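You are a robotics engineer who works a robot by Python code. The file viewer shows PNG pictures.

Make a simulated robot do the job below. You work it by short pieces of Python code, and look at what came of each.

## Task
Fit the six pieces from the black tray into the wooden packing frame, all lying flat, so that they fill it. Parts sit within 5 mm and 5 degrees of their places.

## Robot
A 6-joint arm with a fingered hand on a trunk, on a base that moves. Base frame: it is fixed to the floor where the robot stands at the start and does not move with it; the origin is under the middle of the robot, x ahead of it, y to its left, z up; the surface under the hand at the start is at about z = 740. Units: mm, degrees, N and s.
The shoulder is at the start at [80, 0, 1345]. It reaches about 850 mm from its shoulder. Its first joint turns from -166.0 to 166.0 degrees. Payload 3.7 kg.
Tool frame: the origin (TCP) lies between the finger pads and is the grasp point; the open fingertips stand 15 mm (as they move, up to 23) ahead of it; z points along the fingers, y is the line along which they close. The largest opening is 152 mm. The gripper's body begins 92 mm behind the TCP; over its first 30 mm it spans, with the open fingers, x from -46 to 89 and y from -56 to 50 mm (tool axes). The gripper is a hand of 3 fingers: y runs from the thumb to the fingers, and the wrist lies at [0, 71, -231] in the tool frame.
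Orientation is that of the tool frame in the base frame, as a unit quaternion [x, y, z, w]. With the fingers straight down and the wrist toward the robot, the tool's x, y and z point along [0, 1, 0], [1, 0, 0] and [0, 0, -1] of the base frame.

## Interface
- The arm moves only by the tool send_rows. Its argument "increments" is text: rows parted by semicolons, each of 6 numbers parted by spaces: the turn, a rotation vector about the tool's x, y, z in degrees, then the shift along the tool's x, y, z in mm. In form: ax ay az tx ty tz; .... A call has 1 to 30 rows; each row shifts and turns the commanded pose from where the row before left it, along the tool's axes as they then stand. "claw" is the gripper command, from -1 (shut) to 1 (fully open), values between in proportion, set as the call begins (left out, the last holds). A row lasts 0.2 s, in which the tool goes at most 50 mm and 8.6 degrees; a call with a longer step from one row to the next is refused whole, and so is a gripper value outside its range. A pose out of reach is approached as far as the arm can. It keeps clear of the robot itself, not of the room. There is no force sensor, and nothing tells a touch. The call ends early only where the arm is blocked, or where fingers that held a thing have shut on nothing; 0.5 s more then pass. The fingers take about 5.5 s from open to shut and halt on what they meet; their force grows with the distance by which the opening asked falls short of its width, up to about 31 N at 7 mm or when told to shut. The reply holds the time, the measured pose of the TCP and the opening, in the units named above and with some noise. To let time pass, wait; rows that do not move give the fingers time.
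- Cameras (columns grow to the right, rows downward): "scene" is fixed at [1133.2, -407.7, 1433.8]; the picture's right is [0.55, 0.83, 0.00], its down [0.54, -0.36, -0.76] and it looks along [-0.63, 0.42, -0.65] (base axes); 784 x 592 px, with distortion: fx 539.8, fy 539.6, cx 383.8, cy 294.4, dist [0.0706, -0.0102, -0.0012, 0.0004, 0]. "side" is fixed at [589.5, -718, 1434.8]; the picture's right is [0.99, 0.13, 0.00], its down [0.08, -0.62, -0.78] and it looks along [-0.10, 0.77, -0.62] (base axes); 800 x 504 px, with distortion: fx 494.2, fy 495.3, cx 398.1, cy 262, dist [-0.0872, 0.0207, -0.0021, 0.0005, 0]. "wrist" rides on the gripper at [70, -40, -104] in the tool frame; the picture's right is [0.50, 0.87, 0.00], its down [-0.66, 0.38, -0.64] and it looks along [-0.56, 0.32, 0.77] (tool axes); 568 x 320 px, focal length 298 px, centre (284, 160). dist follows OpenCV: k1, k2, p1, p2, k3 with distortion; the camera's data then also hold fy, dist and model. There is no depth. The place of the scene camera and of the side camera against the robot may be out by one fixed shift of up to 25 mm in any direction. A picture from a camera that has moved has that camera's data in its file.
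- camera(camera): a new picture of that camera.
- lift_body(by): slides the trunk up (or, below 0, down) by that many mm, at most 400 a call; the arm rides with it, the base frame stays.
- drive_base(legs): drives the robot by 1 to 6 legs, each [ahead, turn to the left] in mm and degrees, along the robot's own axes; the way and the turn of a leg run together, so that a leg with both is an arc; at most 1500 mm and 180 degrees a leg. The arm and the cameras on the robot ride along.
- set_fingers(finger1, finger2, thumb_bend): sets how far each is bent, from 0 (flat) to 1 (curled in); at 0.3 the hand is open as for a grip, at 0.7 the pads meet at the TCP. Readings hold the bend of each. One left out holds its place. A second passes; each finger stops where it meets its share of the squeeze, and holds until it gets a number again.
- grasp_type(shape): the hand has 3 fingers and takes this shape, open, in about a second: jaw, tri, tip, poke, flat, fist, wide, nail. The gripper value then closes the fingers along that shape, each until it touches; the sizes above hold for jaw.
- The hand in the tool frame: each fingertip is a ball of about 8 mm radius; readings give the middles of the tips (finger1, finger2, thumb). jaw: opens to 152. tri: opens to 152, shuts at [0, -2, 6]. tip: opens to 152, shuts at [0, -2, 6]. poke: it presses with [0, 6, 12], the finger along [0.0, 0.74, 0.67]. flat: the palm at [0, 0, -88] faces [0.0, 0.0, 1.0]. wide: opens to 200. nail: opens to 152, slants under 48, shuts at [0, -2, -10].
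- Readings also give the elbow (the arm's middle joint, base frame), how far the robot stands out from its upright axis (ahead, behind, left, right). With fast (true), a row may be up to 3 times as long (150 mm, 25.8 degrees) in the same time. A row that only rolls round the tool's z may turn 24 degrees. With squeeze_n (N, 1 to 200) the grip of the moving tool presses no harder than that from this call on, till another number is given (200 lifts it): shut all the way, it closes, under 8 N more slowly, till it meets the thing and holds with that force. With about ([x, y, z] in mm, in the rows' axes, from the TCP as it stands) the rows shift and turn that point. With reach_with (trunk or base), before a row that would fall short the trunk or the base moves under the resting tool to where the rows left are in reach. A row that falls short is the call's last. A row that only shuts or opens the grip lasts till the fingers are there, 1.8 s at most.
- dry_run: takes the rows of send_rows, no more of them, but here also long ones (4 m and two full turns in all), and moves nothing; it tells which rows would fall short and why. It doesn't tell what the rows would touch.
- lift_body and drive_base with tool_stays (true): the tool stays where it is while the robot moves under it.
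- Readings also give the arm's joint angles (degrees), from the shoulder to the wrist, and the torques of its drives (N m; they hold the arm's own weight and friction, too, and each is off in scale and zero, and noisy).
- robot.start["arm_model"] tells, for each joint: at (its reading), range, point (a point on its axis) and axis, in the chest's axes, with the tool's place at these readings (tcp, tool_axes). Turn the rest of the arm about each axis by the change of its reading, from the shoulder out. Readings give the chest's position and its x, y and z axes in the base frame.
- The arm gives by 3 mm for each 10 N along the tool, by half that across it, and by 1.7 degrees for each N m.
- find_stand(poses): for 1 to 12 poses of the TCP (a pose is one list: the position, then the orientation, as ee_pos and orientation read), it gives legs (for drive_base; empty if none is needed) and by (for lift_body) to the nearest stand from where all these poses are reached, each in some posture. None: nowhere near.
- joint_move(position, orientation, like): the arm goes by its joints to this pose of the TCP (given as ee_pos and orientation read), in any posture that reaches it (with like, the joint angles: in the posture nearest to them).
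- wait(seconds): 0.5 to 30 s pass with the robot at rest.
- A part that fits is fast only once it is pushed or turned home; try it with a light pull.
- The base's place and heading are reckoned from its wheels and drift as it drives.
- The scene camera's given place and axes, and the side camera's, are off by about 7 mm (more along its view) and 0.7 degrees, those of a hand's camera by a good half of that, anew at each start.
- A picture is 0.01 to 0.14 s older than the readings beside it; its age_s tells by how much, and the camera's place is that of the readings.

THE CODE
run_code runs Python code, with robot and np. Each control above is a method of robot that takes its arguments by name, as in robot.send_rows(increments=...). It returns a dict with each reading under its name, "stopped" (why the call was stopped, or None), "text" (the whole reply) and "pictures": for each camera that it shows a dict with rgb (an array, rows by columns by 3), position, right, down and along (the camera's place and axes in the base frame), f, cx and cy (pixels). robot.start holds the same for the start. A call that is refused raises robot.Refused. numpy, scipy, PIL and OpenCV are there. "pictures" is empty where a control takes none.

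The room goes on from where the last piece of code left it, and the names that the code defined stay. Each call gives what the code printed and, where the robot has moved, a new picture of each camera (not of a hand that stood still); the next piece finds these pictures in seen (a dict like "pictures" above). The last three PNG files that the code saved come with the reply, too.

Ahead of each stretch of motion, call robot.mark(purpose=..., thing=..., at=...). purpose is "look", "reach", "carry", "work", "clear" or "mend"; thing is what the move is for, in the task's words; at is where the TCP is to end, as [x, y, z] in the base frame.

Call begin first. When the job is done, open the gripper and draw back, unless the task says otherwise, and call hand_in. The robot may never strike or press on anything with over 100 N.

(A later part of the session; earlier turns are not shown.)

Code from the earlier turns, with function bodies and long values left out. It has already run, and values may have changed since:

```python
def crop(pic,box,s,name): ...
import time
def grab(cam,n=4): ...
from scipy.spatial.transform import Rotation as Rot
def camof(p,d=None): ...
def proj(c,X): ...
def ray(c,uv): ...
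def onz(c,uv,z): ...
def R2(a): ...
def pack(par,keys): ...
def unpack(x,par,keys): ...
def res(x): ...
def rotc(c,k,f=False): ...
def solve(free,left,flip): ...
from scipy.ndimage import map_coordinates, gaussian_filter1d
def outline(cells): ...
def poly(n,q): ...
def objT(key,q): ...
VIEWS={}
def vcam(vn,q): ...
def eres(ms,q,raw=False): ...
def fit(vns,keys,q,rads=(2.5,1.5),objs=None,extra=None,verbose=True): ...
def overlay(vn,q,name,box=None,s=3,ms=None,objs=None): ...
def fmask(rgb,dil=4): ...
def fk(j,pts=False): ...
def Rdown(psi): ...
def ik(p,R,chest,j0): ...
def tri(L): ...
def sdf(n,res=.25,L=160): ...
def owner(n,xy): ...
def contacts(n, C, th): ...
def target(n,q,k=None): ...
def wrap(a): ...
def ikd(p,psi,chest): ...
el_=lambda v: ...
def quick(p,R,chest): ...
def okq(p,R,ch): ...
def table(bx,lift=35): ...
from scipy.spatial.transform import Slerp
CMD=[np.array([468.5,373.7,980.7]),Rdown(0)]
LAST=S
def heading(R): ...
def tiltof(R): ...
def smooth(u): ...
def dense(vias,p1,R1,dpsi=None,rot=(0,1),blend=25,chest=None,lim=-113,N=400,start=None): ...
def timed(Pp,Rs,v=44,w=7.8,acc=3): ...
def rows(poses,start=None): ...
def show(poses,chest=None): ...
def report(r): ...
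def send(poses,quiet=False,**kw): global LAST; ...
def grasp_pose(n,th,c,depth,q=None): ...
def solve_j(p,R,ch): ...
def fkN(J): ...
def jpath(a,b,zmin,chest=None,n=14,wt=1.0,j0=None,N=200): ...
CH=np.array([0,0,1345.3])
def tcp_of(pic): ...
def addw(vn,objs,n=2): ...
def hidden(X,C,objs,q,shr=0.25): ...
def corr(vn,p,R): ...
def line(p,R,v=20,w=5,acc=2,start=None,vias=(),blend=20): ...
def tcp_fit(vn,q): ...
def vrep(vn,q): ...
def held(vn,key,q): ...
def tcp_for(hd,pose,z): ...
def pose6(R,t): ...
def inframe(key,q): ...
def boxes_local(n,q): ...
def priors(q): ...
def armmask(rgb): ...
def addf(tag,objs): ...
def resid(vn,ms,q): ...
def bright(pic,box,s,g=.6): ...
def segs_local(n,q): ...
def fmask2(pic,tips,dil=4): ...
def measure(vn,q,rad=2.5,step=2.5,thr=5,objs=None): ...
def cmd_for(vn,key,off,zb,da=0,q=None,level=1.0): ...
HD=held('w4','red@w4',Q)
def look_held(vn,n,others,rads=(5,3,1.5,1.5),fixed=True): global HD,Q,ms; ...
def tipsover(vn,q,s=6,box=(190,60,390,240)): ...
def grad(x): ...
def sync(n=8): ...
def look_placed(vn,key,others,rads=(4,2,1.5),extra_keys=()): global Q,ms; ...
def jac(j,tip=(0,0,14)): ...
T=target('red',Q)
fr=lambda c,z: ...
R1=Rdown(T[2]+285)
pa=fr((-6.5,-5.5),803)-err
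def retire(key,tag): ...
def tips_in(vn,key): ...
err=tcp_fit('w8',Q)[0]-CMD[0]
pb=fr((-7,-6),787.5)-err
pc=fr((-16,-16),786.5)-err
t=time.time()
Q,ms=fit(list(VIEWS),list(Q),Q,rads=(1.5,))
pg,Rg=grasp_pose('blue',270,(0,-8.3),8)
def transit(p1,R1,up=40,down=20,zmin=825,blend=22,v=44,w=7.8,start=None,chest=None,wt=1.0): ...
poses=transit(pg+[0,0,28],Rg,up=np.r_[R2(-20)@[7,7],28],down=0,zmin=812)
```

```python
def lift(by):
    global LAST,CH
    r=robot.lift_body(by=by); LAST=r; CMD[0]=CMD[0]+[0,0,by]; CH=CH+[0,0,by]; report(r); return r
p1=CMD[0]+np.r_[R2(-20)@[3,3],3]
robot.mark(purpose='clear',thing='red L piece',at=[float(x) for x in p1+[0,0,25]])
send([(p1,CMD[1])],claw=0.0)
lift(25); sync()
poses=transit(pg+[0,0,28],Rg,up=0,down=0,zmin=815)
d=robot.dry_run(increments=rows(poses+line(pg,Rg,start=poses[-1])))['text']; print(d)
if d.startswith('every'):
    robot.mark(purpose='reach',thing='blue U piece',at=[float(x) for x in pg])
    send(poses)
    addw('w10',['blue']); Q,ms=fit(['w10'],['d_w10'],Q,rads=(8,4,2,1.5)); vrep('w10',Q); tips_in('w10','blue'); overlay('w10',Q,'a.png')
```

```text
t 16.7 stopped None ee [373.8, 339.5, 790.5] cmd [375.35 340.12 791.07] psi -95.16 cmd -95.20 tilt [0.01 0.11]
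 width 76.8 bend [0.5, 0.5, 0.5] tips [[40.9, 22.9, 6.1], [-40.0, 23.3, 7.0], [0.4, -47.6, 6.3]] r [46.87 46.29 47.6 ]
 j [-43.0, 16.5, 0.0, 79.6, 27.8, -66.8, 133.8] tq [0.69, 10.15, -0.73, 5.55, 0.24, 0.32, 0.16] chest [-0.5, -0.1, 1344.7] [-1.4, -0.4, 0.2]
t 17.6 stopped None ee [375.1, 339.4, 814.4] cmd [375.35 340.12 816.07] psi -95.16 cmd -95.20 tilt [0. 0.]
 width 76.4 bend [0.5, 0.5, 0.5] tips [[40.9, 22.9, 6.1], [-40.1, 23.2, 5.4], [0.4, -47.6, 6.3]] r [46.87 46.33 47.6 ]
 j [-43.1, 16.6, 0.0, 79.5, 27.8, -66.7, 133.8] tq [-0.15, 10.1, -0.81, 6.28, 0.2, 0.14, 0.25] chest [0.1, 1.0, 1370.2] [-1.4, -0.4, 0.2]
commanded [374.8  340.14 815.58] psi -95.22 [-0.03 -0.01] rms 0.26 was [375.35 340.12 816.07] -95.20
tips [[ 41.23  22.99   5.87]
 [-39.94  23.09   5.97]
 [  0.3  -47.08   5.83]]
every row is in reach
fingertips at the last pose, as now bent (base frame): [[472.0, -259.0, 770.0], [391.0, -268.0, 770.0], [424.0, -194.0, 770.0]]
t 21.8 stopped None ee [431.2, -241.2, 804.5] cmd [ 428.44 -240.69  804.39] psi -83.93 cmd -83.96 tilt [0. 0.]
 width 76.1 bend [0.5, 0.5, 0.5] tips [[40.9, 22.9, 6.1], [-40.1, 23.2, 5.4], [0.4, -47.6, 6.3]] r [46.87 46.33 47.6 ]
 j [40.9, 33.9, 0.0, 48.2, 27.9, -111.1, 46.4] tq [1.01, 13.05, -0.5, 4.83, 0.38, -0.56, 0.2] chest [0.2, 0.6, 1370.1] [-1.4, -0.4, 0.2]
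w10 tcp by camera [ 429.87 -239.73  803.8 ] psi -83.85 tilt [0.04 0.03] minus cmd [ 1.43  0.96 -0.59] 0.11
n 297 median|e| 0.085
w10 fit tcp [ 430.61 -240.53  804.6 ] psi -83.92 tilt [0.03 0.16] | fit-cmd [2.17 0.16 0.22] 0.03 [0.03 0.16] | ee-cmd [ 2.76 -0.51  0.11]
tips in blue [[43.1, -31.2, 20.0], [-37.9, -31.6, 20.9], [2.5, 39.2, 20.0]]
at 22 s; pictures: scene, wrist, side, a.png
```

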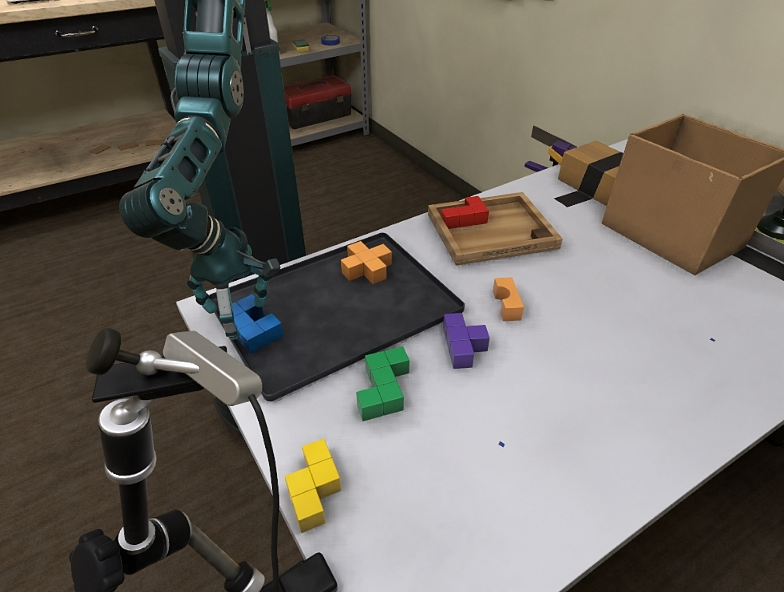

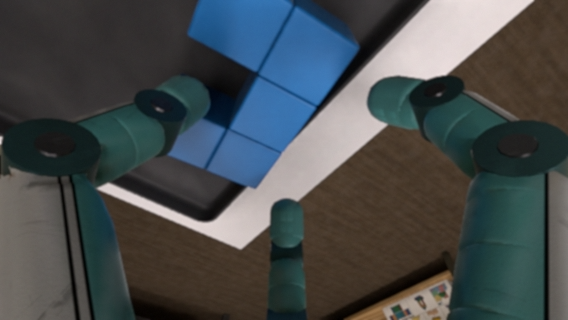

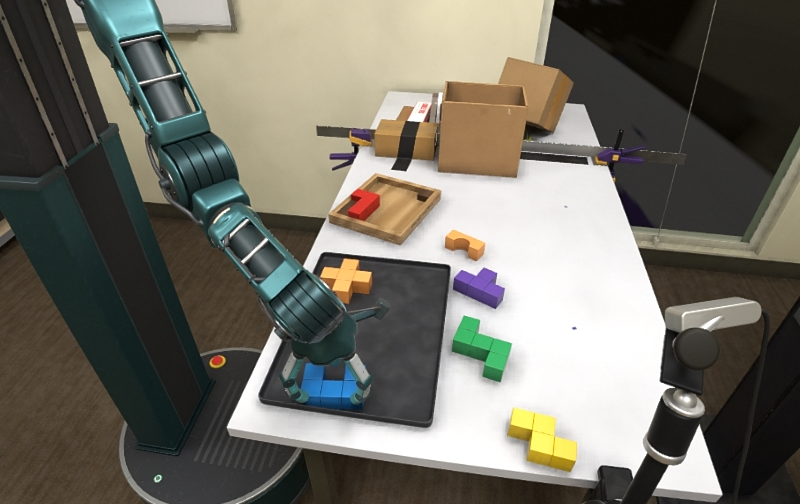

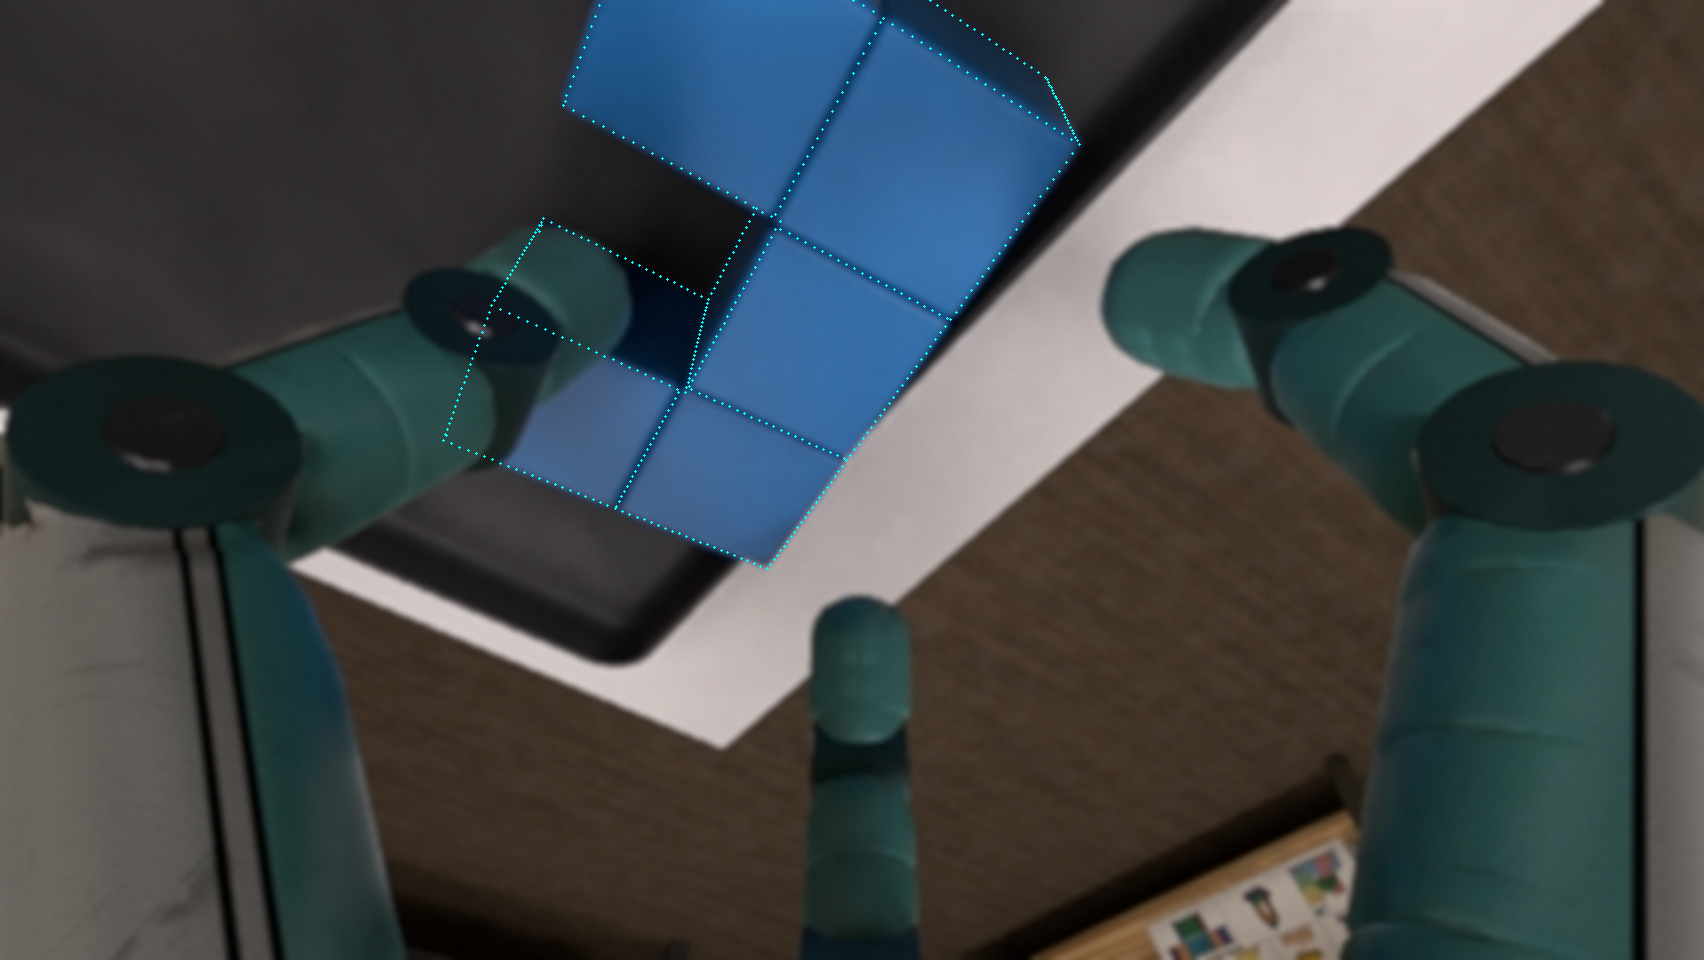

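```python
e=tcp_fit('w10',Q)[0]-CMD[0]; pc=pg-0.7*e
send(line(pc,Rg,v=14),quiet=True)
r=send([(pc,Rg)],claw=-0.58,squeeze_n=14)
def look_grip(vn,n,others=()):
    global Q,HD
    key=f'{n}@{vn}'; addw(vn,[key]+list(others)); Q[key]=pose6(*objT(n,Q))
    Q,_=fit([vn],['d_'+vn,key],Q,rads=(8,4,2,1.5)); vrep(vn,Q); print('moved by the grip',Q[key]-pose6(*objT(n,Q))); tips_in(vn,key); HD=held(vn,key,Q); overlay(vn,Q,'a.png')
look_grip('w11','blue')
```

```text
t 24.4 stopped None ee [428.2, -241.2, 774.2] cmd [ 426.92 -240.81  776.23] psi -83.93 cmd -83.96 tilt [-0.01  0.11]
 width 43.4 bend [0.63, 0.63, 0.58] tips [[21.6, 12.1, 3.2], [-20.2, 10.7, 4.2], [-0.5, -32.0, 6.3]] r [24.76 22.86 32.  ]
 j [41.3, 37.4, 0.0, 34.7, 26.4, -102.5, 41.3] tq [0.5, 13.21, -0.26, 3.82, 0.33, -0.5, 0.17] chest [1.0, -0.1, 1369.2] [-1.4, -0.4, 0.2]
w11 tcp by camera [ 426.42 -243.33  774.29] psi -83.82 tilt [0.06 0.13] minus cmd [-0.49 -2.52 -1.94] 0.14
blue@w11 [ 427.15 -232.78    5.6   746.18   -1.36   -0.47] +- [1.09 1.11 0.26 0.97 0.29 0.27]
n 312 median|e| 0.165
w11 fit tcp [ 426.42 -243.33  774.29] psi -83.82 tilt [0.06 0.13] | fit-cmd [-0.49 -2.52 -1.94] 0.14 [0.06 0.13] | ee-cmd [ 1.28 -0.39 -2.03]
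moved by the grip [-0.42 -0.34 -0.45  0.37 -1.36 -0.47]
tips in blue@w11 [[20.1, -22.9, -8.4], [-21.7, -21.9, -9.0], [-2.5, 21.0, -10.2]]
at 24 s; pictures: scene, wrist, side, a.png
```

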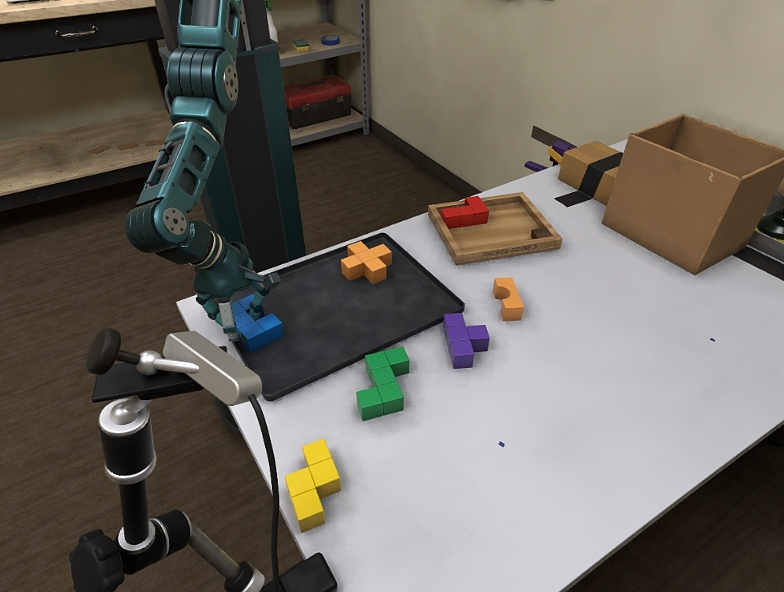

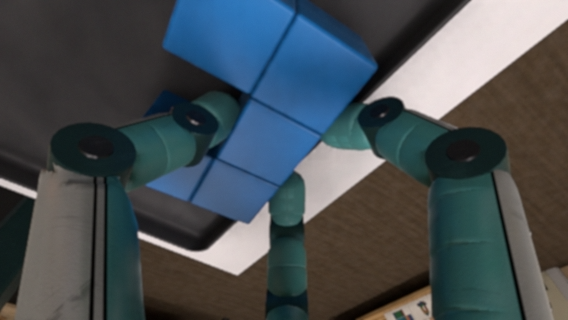

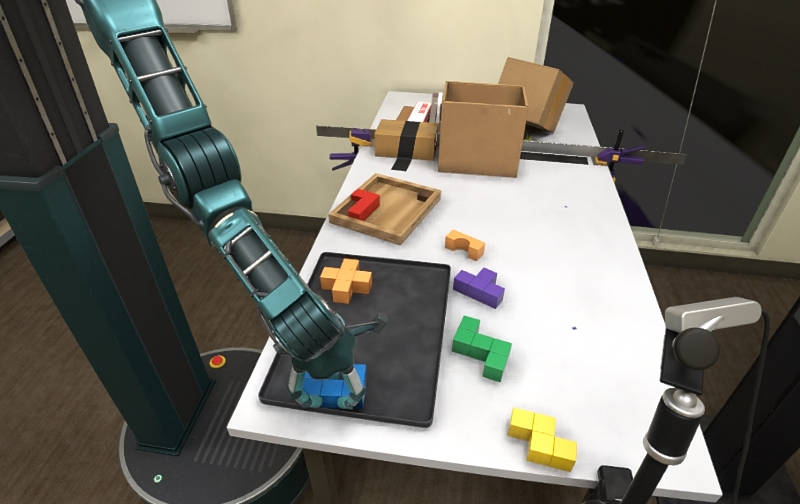

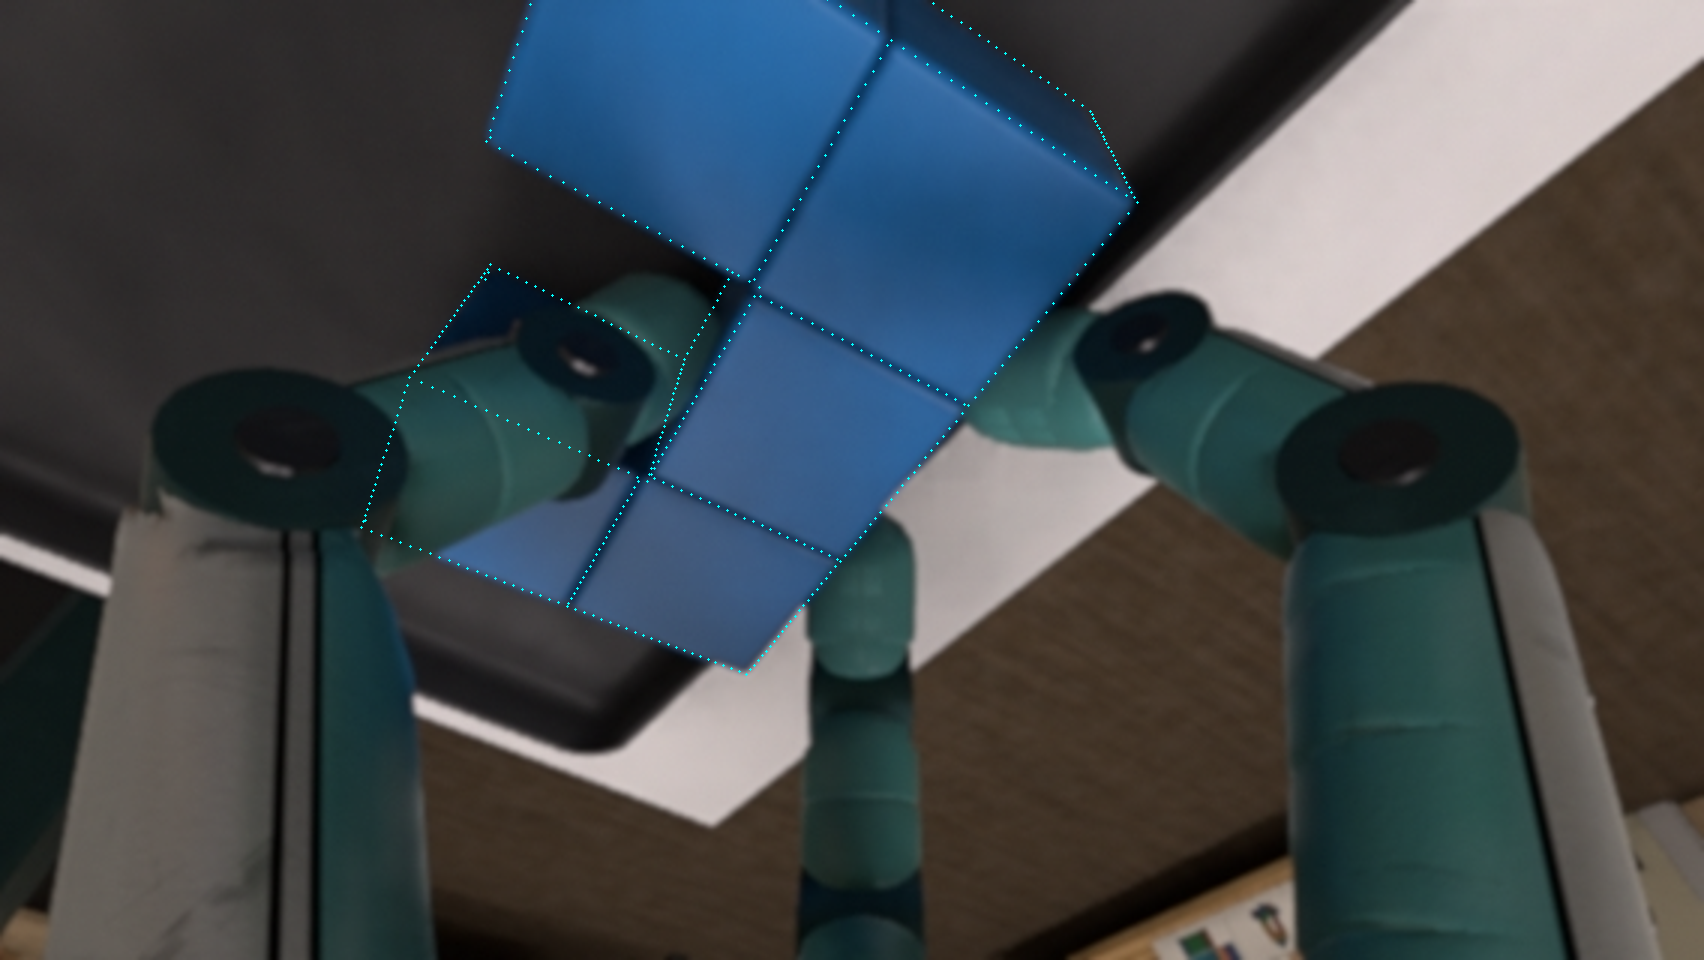

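```python
def offpose(n,off,da=0):
    T=target(n,Q); return T+np.r_[R2(Q['frame'][2])@np.array(off,float),da]
def checked(poses):
    ok=True; st=CMD
    if len(poses)>30: poses=poses[1::2]+[poses[-1]]
    d=robot.dry_run(increments=rows(poses))['text']; print(d.split('\n')[0]); return d.startswith('every')
ztop=Q['zt'][0]+Q['fdim'][3]
p1,R1=tcp_for(HD,offpose('blue',(1.5,0.5)),ztop+9); print(p1,heading(R1),np.degrees(tiltof(R1)))
poses=transit(p1,R1,up=34,down=20,zmin=826); show(poses)
if checked(poses):
    robot.mark(purpose='carry',thing='blue U piece',at=[float(x) for x in p1-[0,0,22]])
    send(poses); look_held('w12','blue',['frame','red@f'],rads=(8,5,3,1.5,1.5)); tips_in('w12','blue@w12')
```

```text
[429.78 249.42 806.01] -109.63388171258855 [ 1.55 -0.08  0.  ]
[ 427. -241.  785.] psi -84 tilt 0.0 [  18. -107.   43. 1109.   35.   42.]
[ 428. -240.  802.] psi -84 tilt 0.0 [  28. -111.   46. 1103.   33.   49.]
[ 440. -226.  819.] psi -86 tilt 0.1 [  39. -114.   53. 1097.   32.   55.]
[ 457. -198.  829.] psi -89 tilt 0.2 [  50. -113.   61. 1091.   30.   61.]
[ 471. -159.  835.] psi -92 tilt 0.2 [  64. -111.   71. 1081.   27.   67.]
[ 478. -117.  837.] psi -95 tilt 0.2 [  78. -109.   78. 1072.   24.   73.]
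[482. -74. 837.] psi -97 tilt 0.3 [  91. -105.   86. 1063.   21.   78.]
[482. -31. 835.] psi -99 tilt 0.3 [ 102. -101.   92. 1056.   18.   81.]
[479.  11. 833.] psi -100 tilt 0.3 [ 111.  -97.   98. 1051.   16.   85.]
[475.  54. 831.] psi -102 tilt 0.4 [ 118.  -93.  105. 1047.   14.   87.]
[468.  96. 829.] psi -103 tilt 0.5 [ 123.  -88.  111. 1044.   13.   88.]
[459. 138. 828.] psi -105 tilt 0.5 [ 125.  -83.  117. 1043.   12.   89.]
[449. 180. 827.] psi -107 tilt 0.4 [ 125.  -78.  124. 1042.   12.   89.]
[440. 213. 826.] psi -108 tilt 0.6 [ 124.  -74.  130. 1042.   12.   89.]
[433. 237. 825.] psi -109 tilt 1.2 [ 122.  -71.  134. 1043.   12.   88.]
[430. 248. 815.] psi -110 tilt 1.5 [ 114.  -67.  134. 1043.   12.   86.]
[430. 249. 806.] psi -110 tilt 1.5 [ 108.  -66.  133. 1043.   12.   84.]
every row is in reach
t 28.3 stopped None ee [428.5, 249.4, 805.1] cmd [429.78 249.42 806.01] psi -109.34 cmd -109.63 tilt [1.41 0.11]
 width 44.6 bend [0.62, 0.63, 0.57] tips [[21.6, 12.1, 3.2], [-19.9, 11.6, 3.1], [0.0, -31.6, 5.1]] r [24.76 23.03 31.6 ]
 j [-28.5, 12.2, 0.0, 83.3, 29.5, -65.9, 132.9] tq [0.43, 9.47, -0.03, 6.19, 0.45, 0.34, 0.15] chest [1.2, 0.1, 1369.2] [-1.4, -0.4, 0.2]
w12 tcp by camera [428.79 247.26 803.  ] psi -109.26 tilt [ 1.36 -0.05] minus cmd [-0.99 -2.16 -3.01] 0.37
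blue@w12 [433.7  257.42 -19.92 775.97   0.31   0.4 ] +- [0.13 0.11 0.08 0.19 0.16 0.12]
n 1119 median|e| 0.157
w12 fit tcp [429.09 247.59 804.26] psi -109.30 tilt [ 1.59 -0.04] | fit-cmd [-0.69 -1.83 -1.75] 0.34 [0.05 0.04] | ee-cmd [-1.28 -0.02 -0.91]
slip in hand [-0.56  0.32  0.43] [ 0.13 -0.43  0.04]
blue@w12 off its place (frame axes) [ 0.76 -1.75] angle 0.31 bottom over table 33.6 tilt [0.31 0.4 ]
tips in blue@w12 [[20.5, -22.5, -7.8], [-21.0, -22.5, -7.6], [-1.6, 21.0, -8.6]]
at 28 s; pictures: scene, wrist, side, a.png
```

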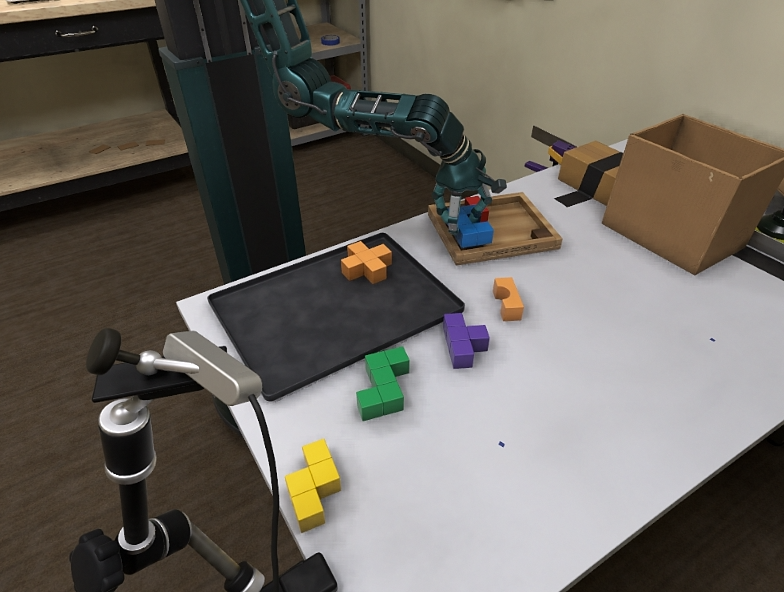

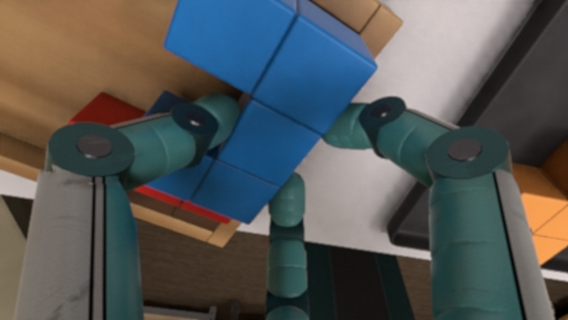

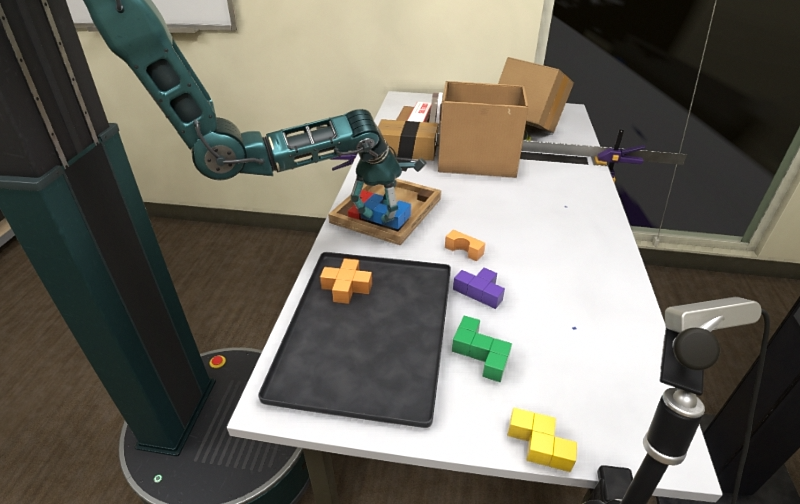

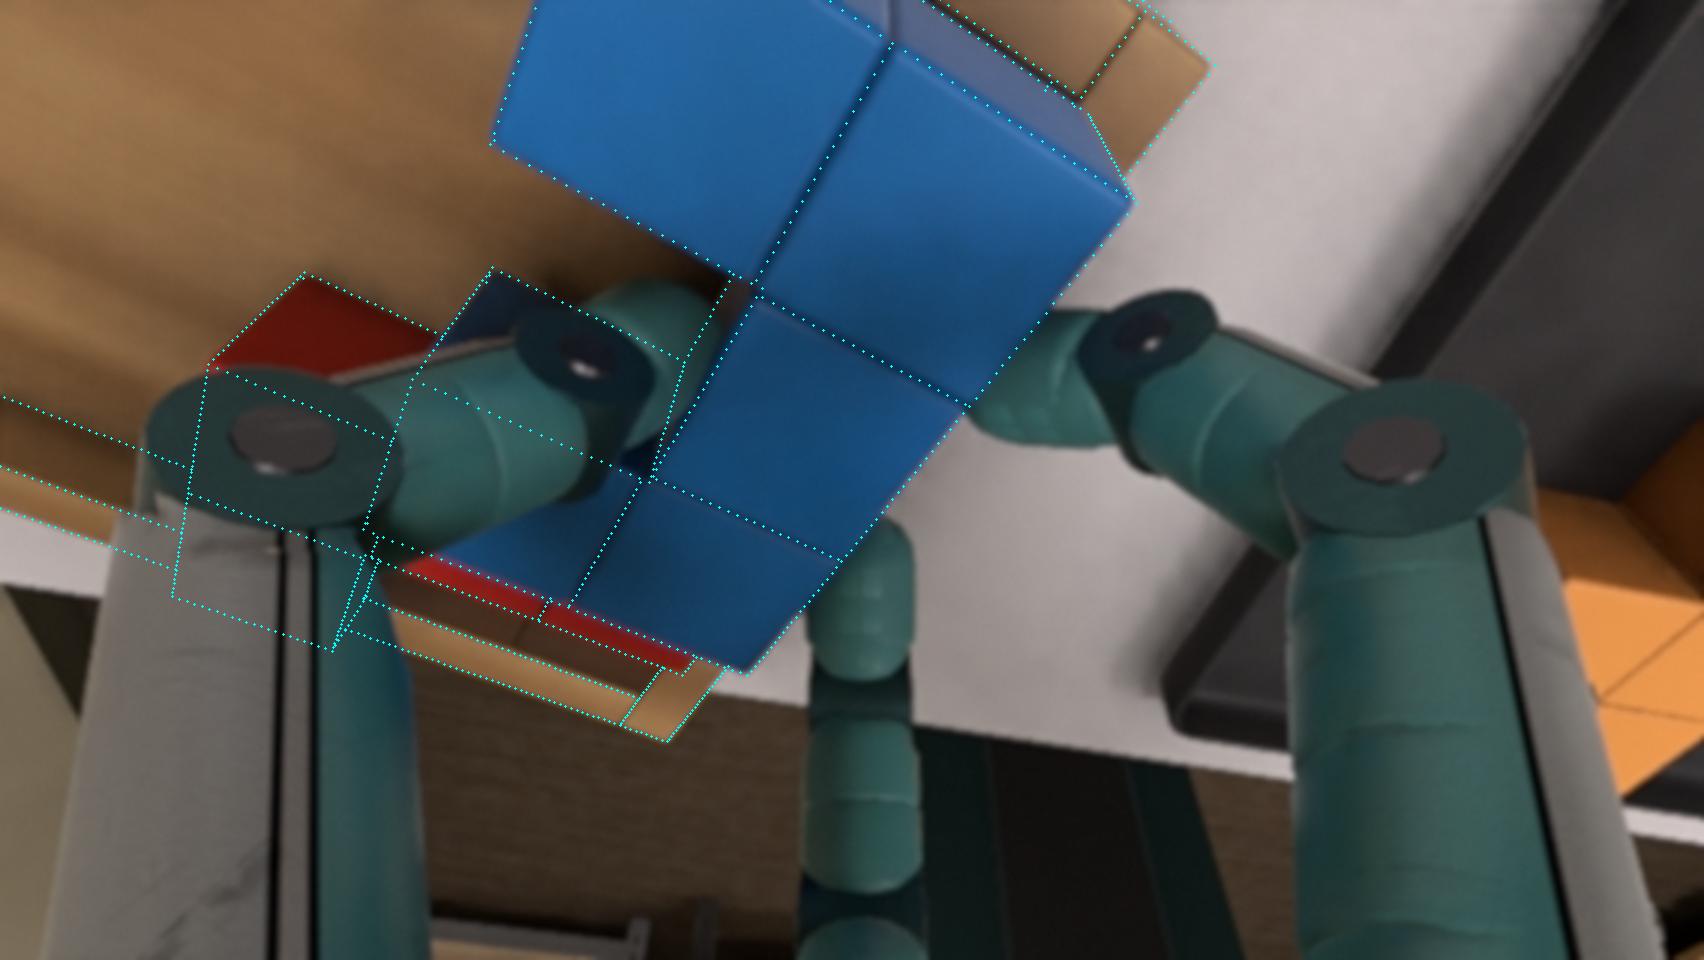

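```python
pa,Ra=cmd_for('w12','blue@w12',(-0.6,1.0),30.5); pb,Rb=cmd_for('w12','blue@w12',(-0.5,0.6),16)
r=send([(pa,Ra)]+line(pb,Rb,v=5,start=(pa,Ra)))
if not r['stopped']:
    look_held('w13','blue',['frame','red@f']); tips_in('w13','blue@w13')
```

```text
t 29.8 stopped None ee [429.7, 253.2, 789.3] cmd [429.09 252.27 788.5 ] psi -109.81 cmd -109.93 tilt [ 0.98 -0.4 ]
 width 44.6 bend [0.62, 0.63, 0.57] tips [[21.6, 12.1, 3.2], [-19.9, 11.6, 3.1], [0.0, -31.6, 5.1]] r [24.76 23.03 31.6 ]
 j [-29.2, 12.4, 0.0, 79.5, 29.3, -62.0, 132.0] tq [0.35, 9.47, -0.72, 6.34, 0.35, 0.35, 0.24] chest [1.3, 0.1, 1369.2] [-1.4, -0.4, 0.2]
w13 tcp by camera [429.23 250.5  787.95] psi -109.79 tilt [ 1.1  -0.36] minus cmd [ 0.14 -1.76 -0.55] 0.15
blue@w13 [433.74 260.11 -20.44 759.63  -0.06   0.02] +- [0.13 0.1  0.07 0.19 0.18 0.12]
n 1071 median|e| 0.174
w13 fit tcp [428.8  250.51 787.89] psi -109.81 tilt [ 1.2  -0.39] | fit-cmd [-0.3  -1.76 -0.61] 0.12 [-0.04  0.1 ] | ee-cmd [0.61 0.93 0.8 ]
slip in hand [ 0.06 -0.03 -0.07] [0.04 0.03 0.01]
blue@w13 off its place (frame axes) [-0.01  0.78] angle -0.22 bottom over table 17.2 tilt [-0.06  0.02]
tips in blue@w13 [[20.5, -22.5, -7.8], [-21.0, -22.5, -7.7], [-1.6, 21.0, -8.7]]
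at 30 s; pictures: scene, wrist, side, a.png
```

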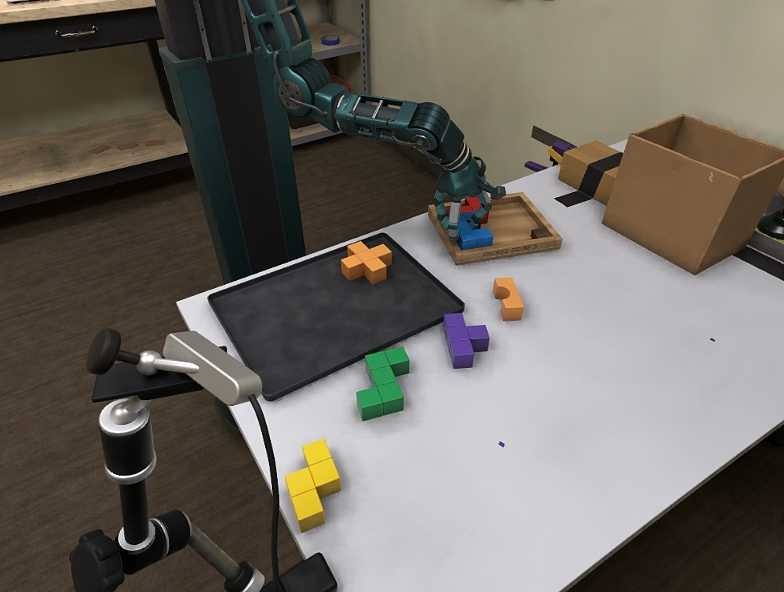

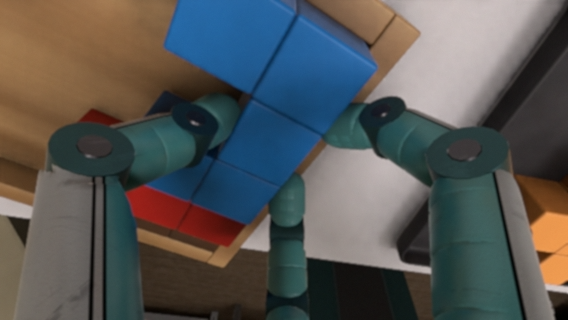

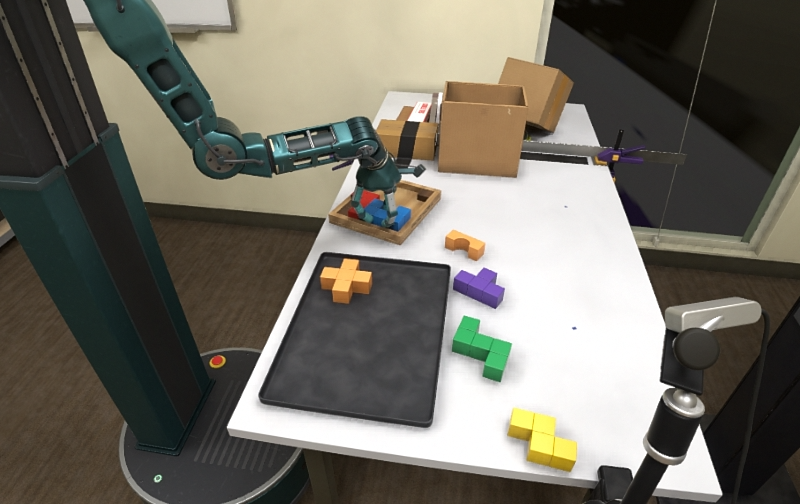

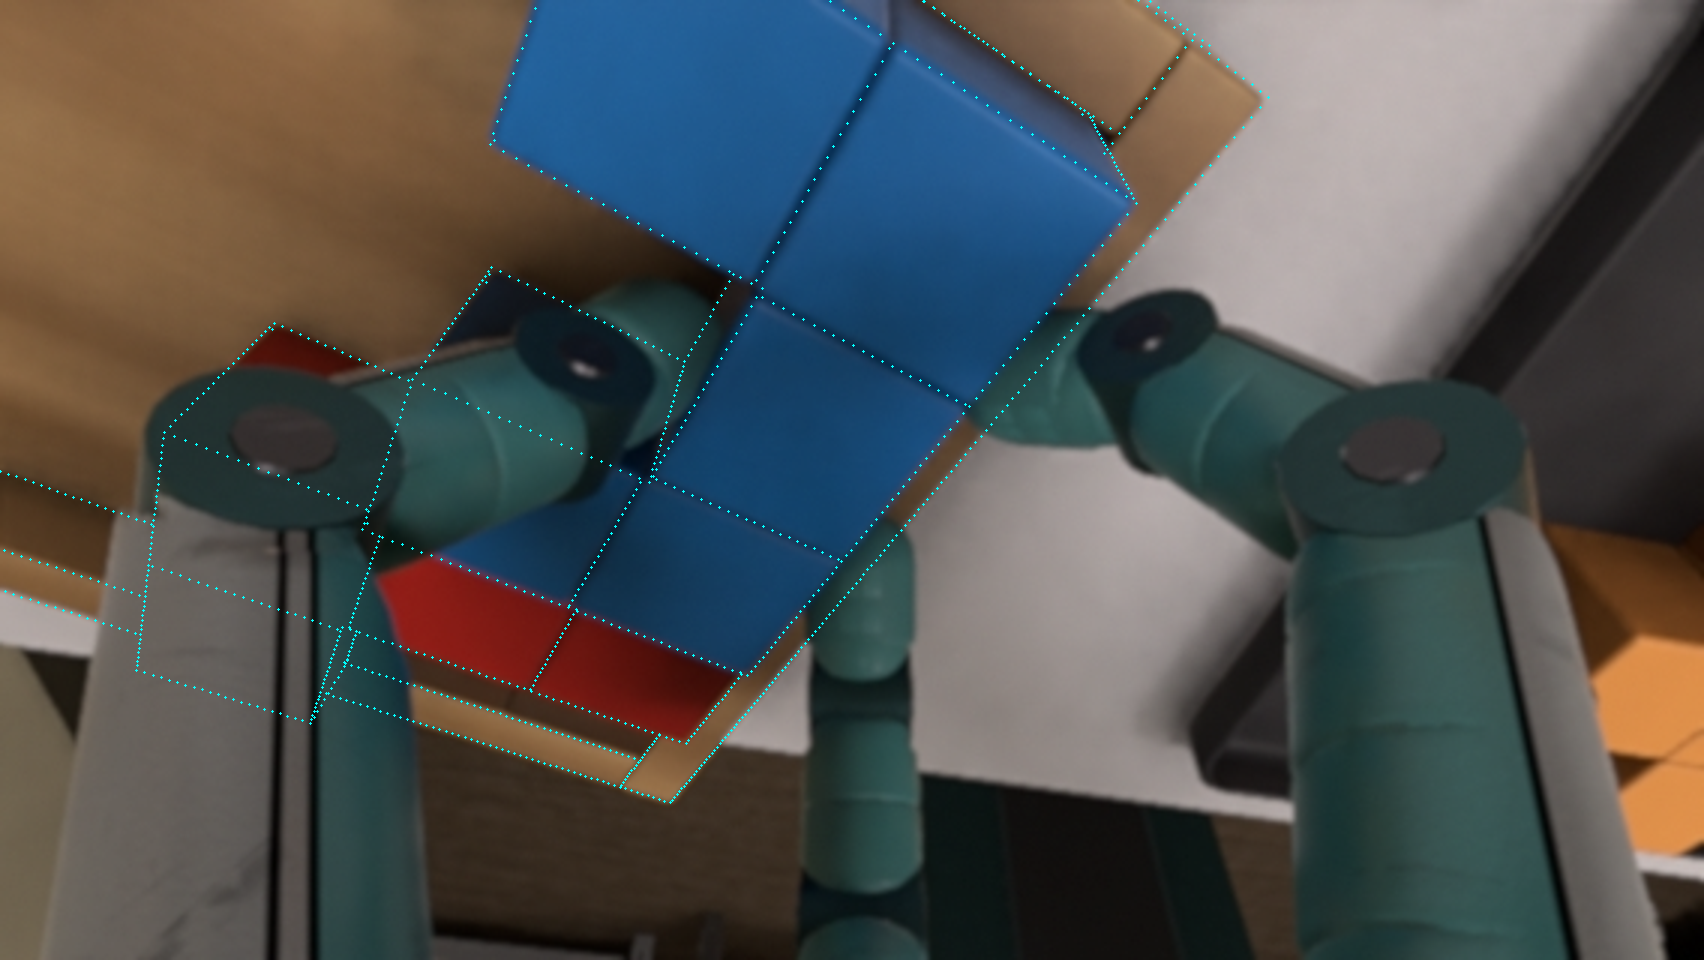

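```python
pa,Ra=cmd_for('w13','blue@w13',(0,-1.1),11.8)
send(line(pa,Ra,v=4),quiet=True)
robot.mark(purpose='clear',thing='blue U piece',at=[float(x) for x in pa+[0,0,30]])
r=send([(pa,Ra)],claw=-0.12)
Q['blue@f']=target('blue',Q); look_placed('w14','blue@f',['frame','red@f']); tips_in('w14','blue@f')
```

```text
t 32.4 stopped None ee [428.3, 250.7, 785.8] cmd [428.53 250.43 783.1 ] psi -109.81 cmd -109.71 tilt [ 1.09 -0.42]
 width 67.0 bend [0.53, 0.52, 0.52] tips [[35.3, 20.2, 5.9], [-35.7, 21.1, 6.1], [0.3, -41.5, 5.6]] r [40.67 41.47 41.5 ]
 j [-29.3, 12.3, 0.0, 78.7, 29.5, -61.1, 131.6] tq [0.48, 8.39, -0.55, 4.97, -0.11, -0.01, 0.24] chest [-0.7, 0.7, 1369.2] [-1.4, -0.4, 0.2]
w14 tcp by camera [427.09 251.35 785.33] psi -109.74 tilt [ 1.21 -0.5 ] minus cmd [-1.44  0.92  2.24] -0.03
frame moved [-0.11 -0.01  0.15]
blue@f [432.54 261.23 -20.57] +- [0.08 0.07 0.07]
n 1133 median|e| 0.173
w14 fit tcp [427.71 250.78 784.13] psi -109.75 tilt [ 1.16 -0.56] | fit-cmd [-0.82  0.35  1.04] -0.04 [-0.13 -0.06] | ee-cmd [-0.23  0.27  2.7 ]
blue@f off its place (frame axes) [-1.49  1.42] angle -0.35 bottom over table 9.6 tilt 
tips in blue@f [[34.8, -31.0, -6.8], [-36.2, -33.0, -7.2], [-1.1, 30.1, -5.2]]
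at 32 s; pictures: scene, wrist, side, a.png
```

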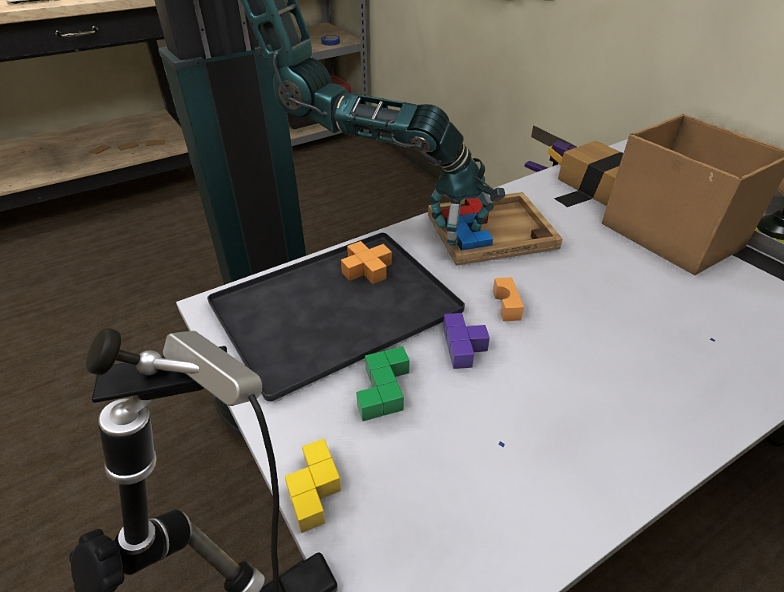

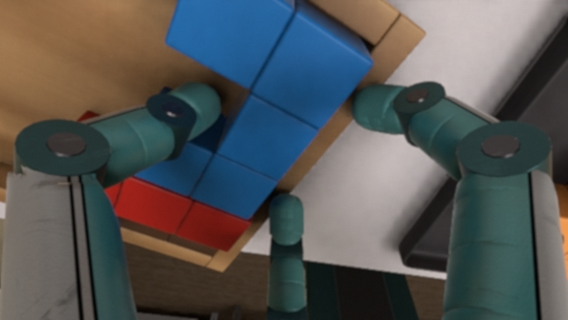

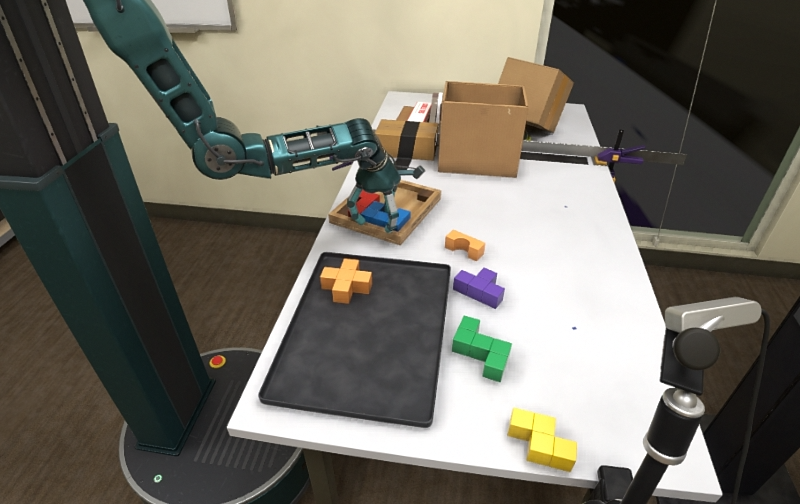

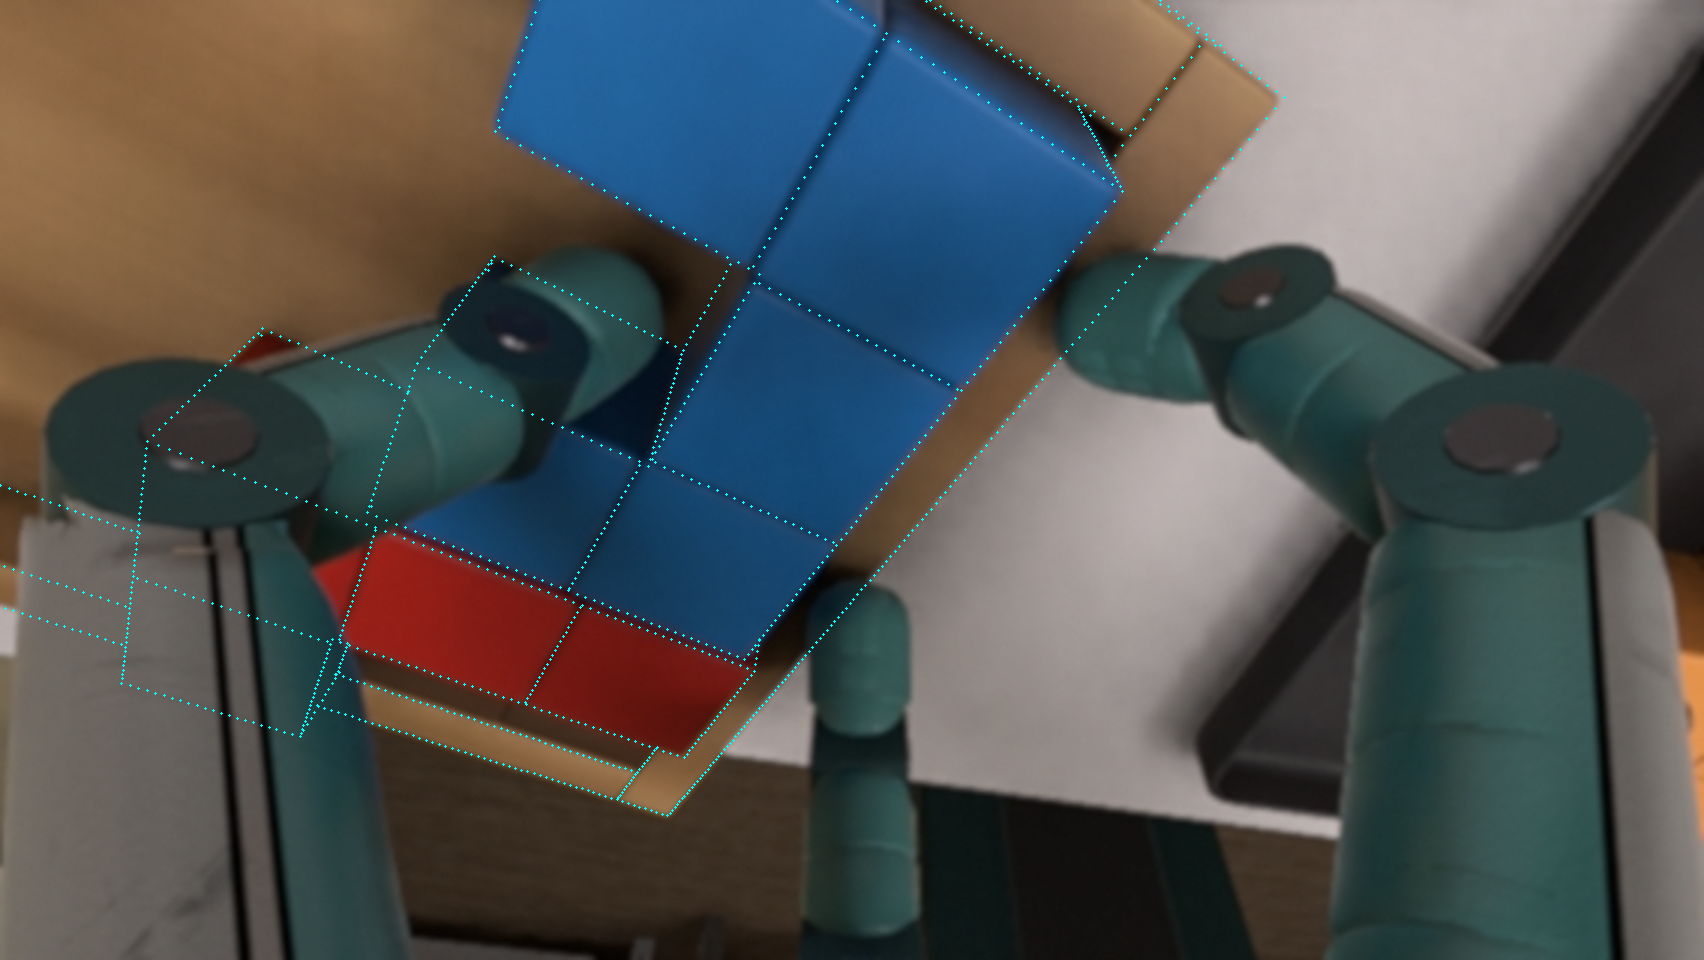

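```python
F2=R2(Q['frame'][2]); p0=CMD[0].copy(); R0=CMD[1].copy()
pa=p0+np.r_[F2@[10.8,-4],1.8]; pb=p0+np.r_[F2@[10.8,-8.3],1.8]
robot.mark(purpose='work',thing='blue U piece',at=[float(x) for x in pb])
r=send([(p0+np.r_[F2@[4,-1.5],1.8],R0),(p0+np.r_[F2@[9,-3],1.8],R0),(pa+np.r_[F2@[0,-1.5],0],R0),(pb,R0)])
retire('blue@f','14'); Q['blue@f']=target('blue',Q); look_placed('w15','blue@f',['frame','red@f']); tips_in('w15','blue@f')
```

```text
t 33.7 stopped None ee [436.4, 239.3, 786.1] cmd [435.8  238.91 784.9 ] psi -109.81 cmd -109.71 tilt [ 1.09 -0.42]
 width 68.3 bend [0.52, 0.52, 0.52] tips [[36.0, 21.4, 6.3], [-35.7, 21.1, 6.1], [0.3, -41.5, 5.6]] r [41.88 41.47 41.5 ]
 j [-27.0, 12.5, 0.0, 78.7, 30.6, -62.3, 129.3] tq [0.17, 9.02, -0.46, 4.98, 0.2, 0.19, 0.23] chest [-0.4, 0.8, 1369.1] [-1.4, -0.4, 0.2]
w15 tcp by camera [435.62 240.23 785.17] psi -109.84 tilt [ 1.24 -0.47] minus cmd [-0.18  1.32  0.27] -0.13
frame moved [-0.21  0.06  0.07]
blue@f [432.57 259.36 -21.23] +- [0.08 0.07 0.07]
n 1061 median|e| 0.158
w15 fit tcp [435.88 238.01 784.67] psi -109.76 tilt [ 1.18 -0.51] | fit-cmd [ 0.08 -0.9  -0.23] -0.05 [-0.11 -0.01] | ee-cmd [0.6  0.39 1.2 ]
blue@f off its place (frame axes) [-0.66 -0.33] angle -1.01 bottom over table 9.6 tilt 
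tips in blue@f [[47.4, -39.0, -6.7], [-24.3, -40.6, -6.6], [10.1, 22.9, -4.6]]
at 34 s; pictures: scene, wrist, side, a.png
```

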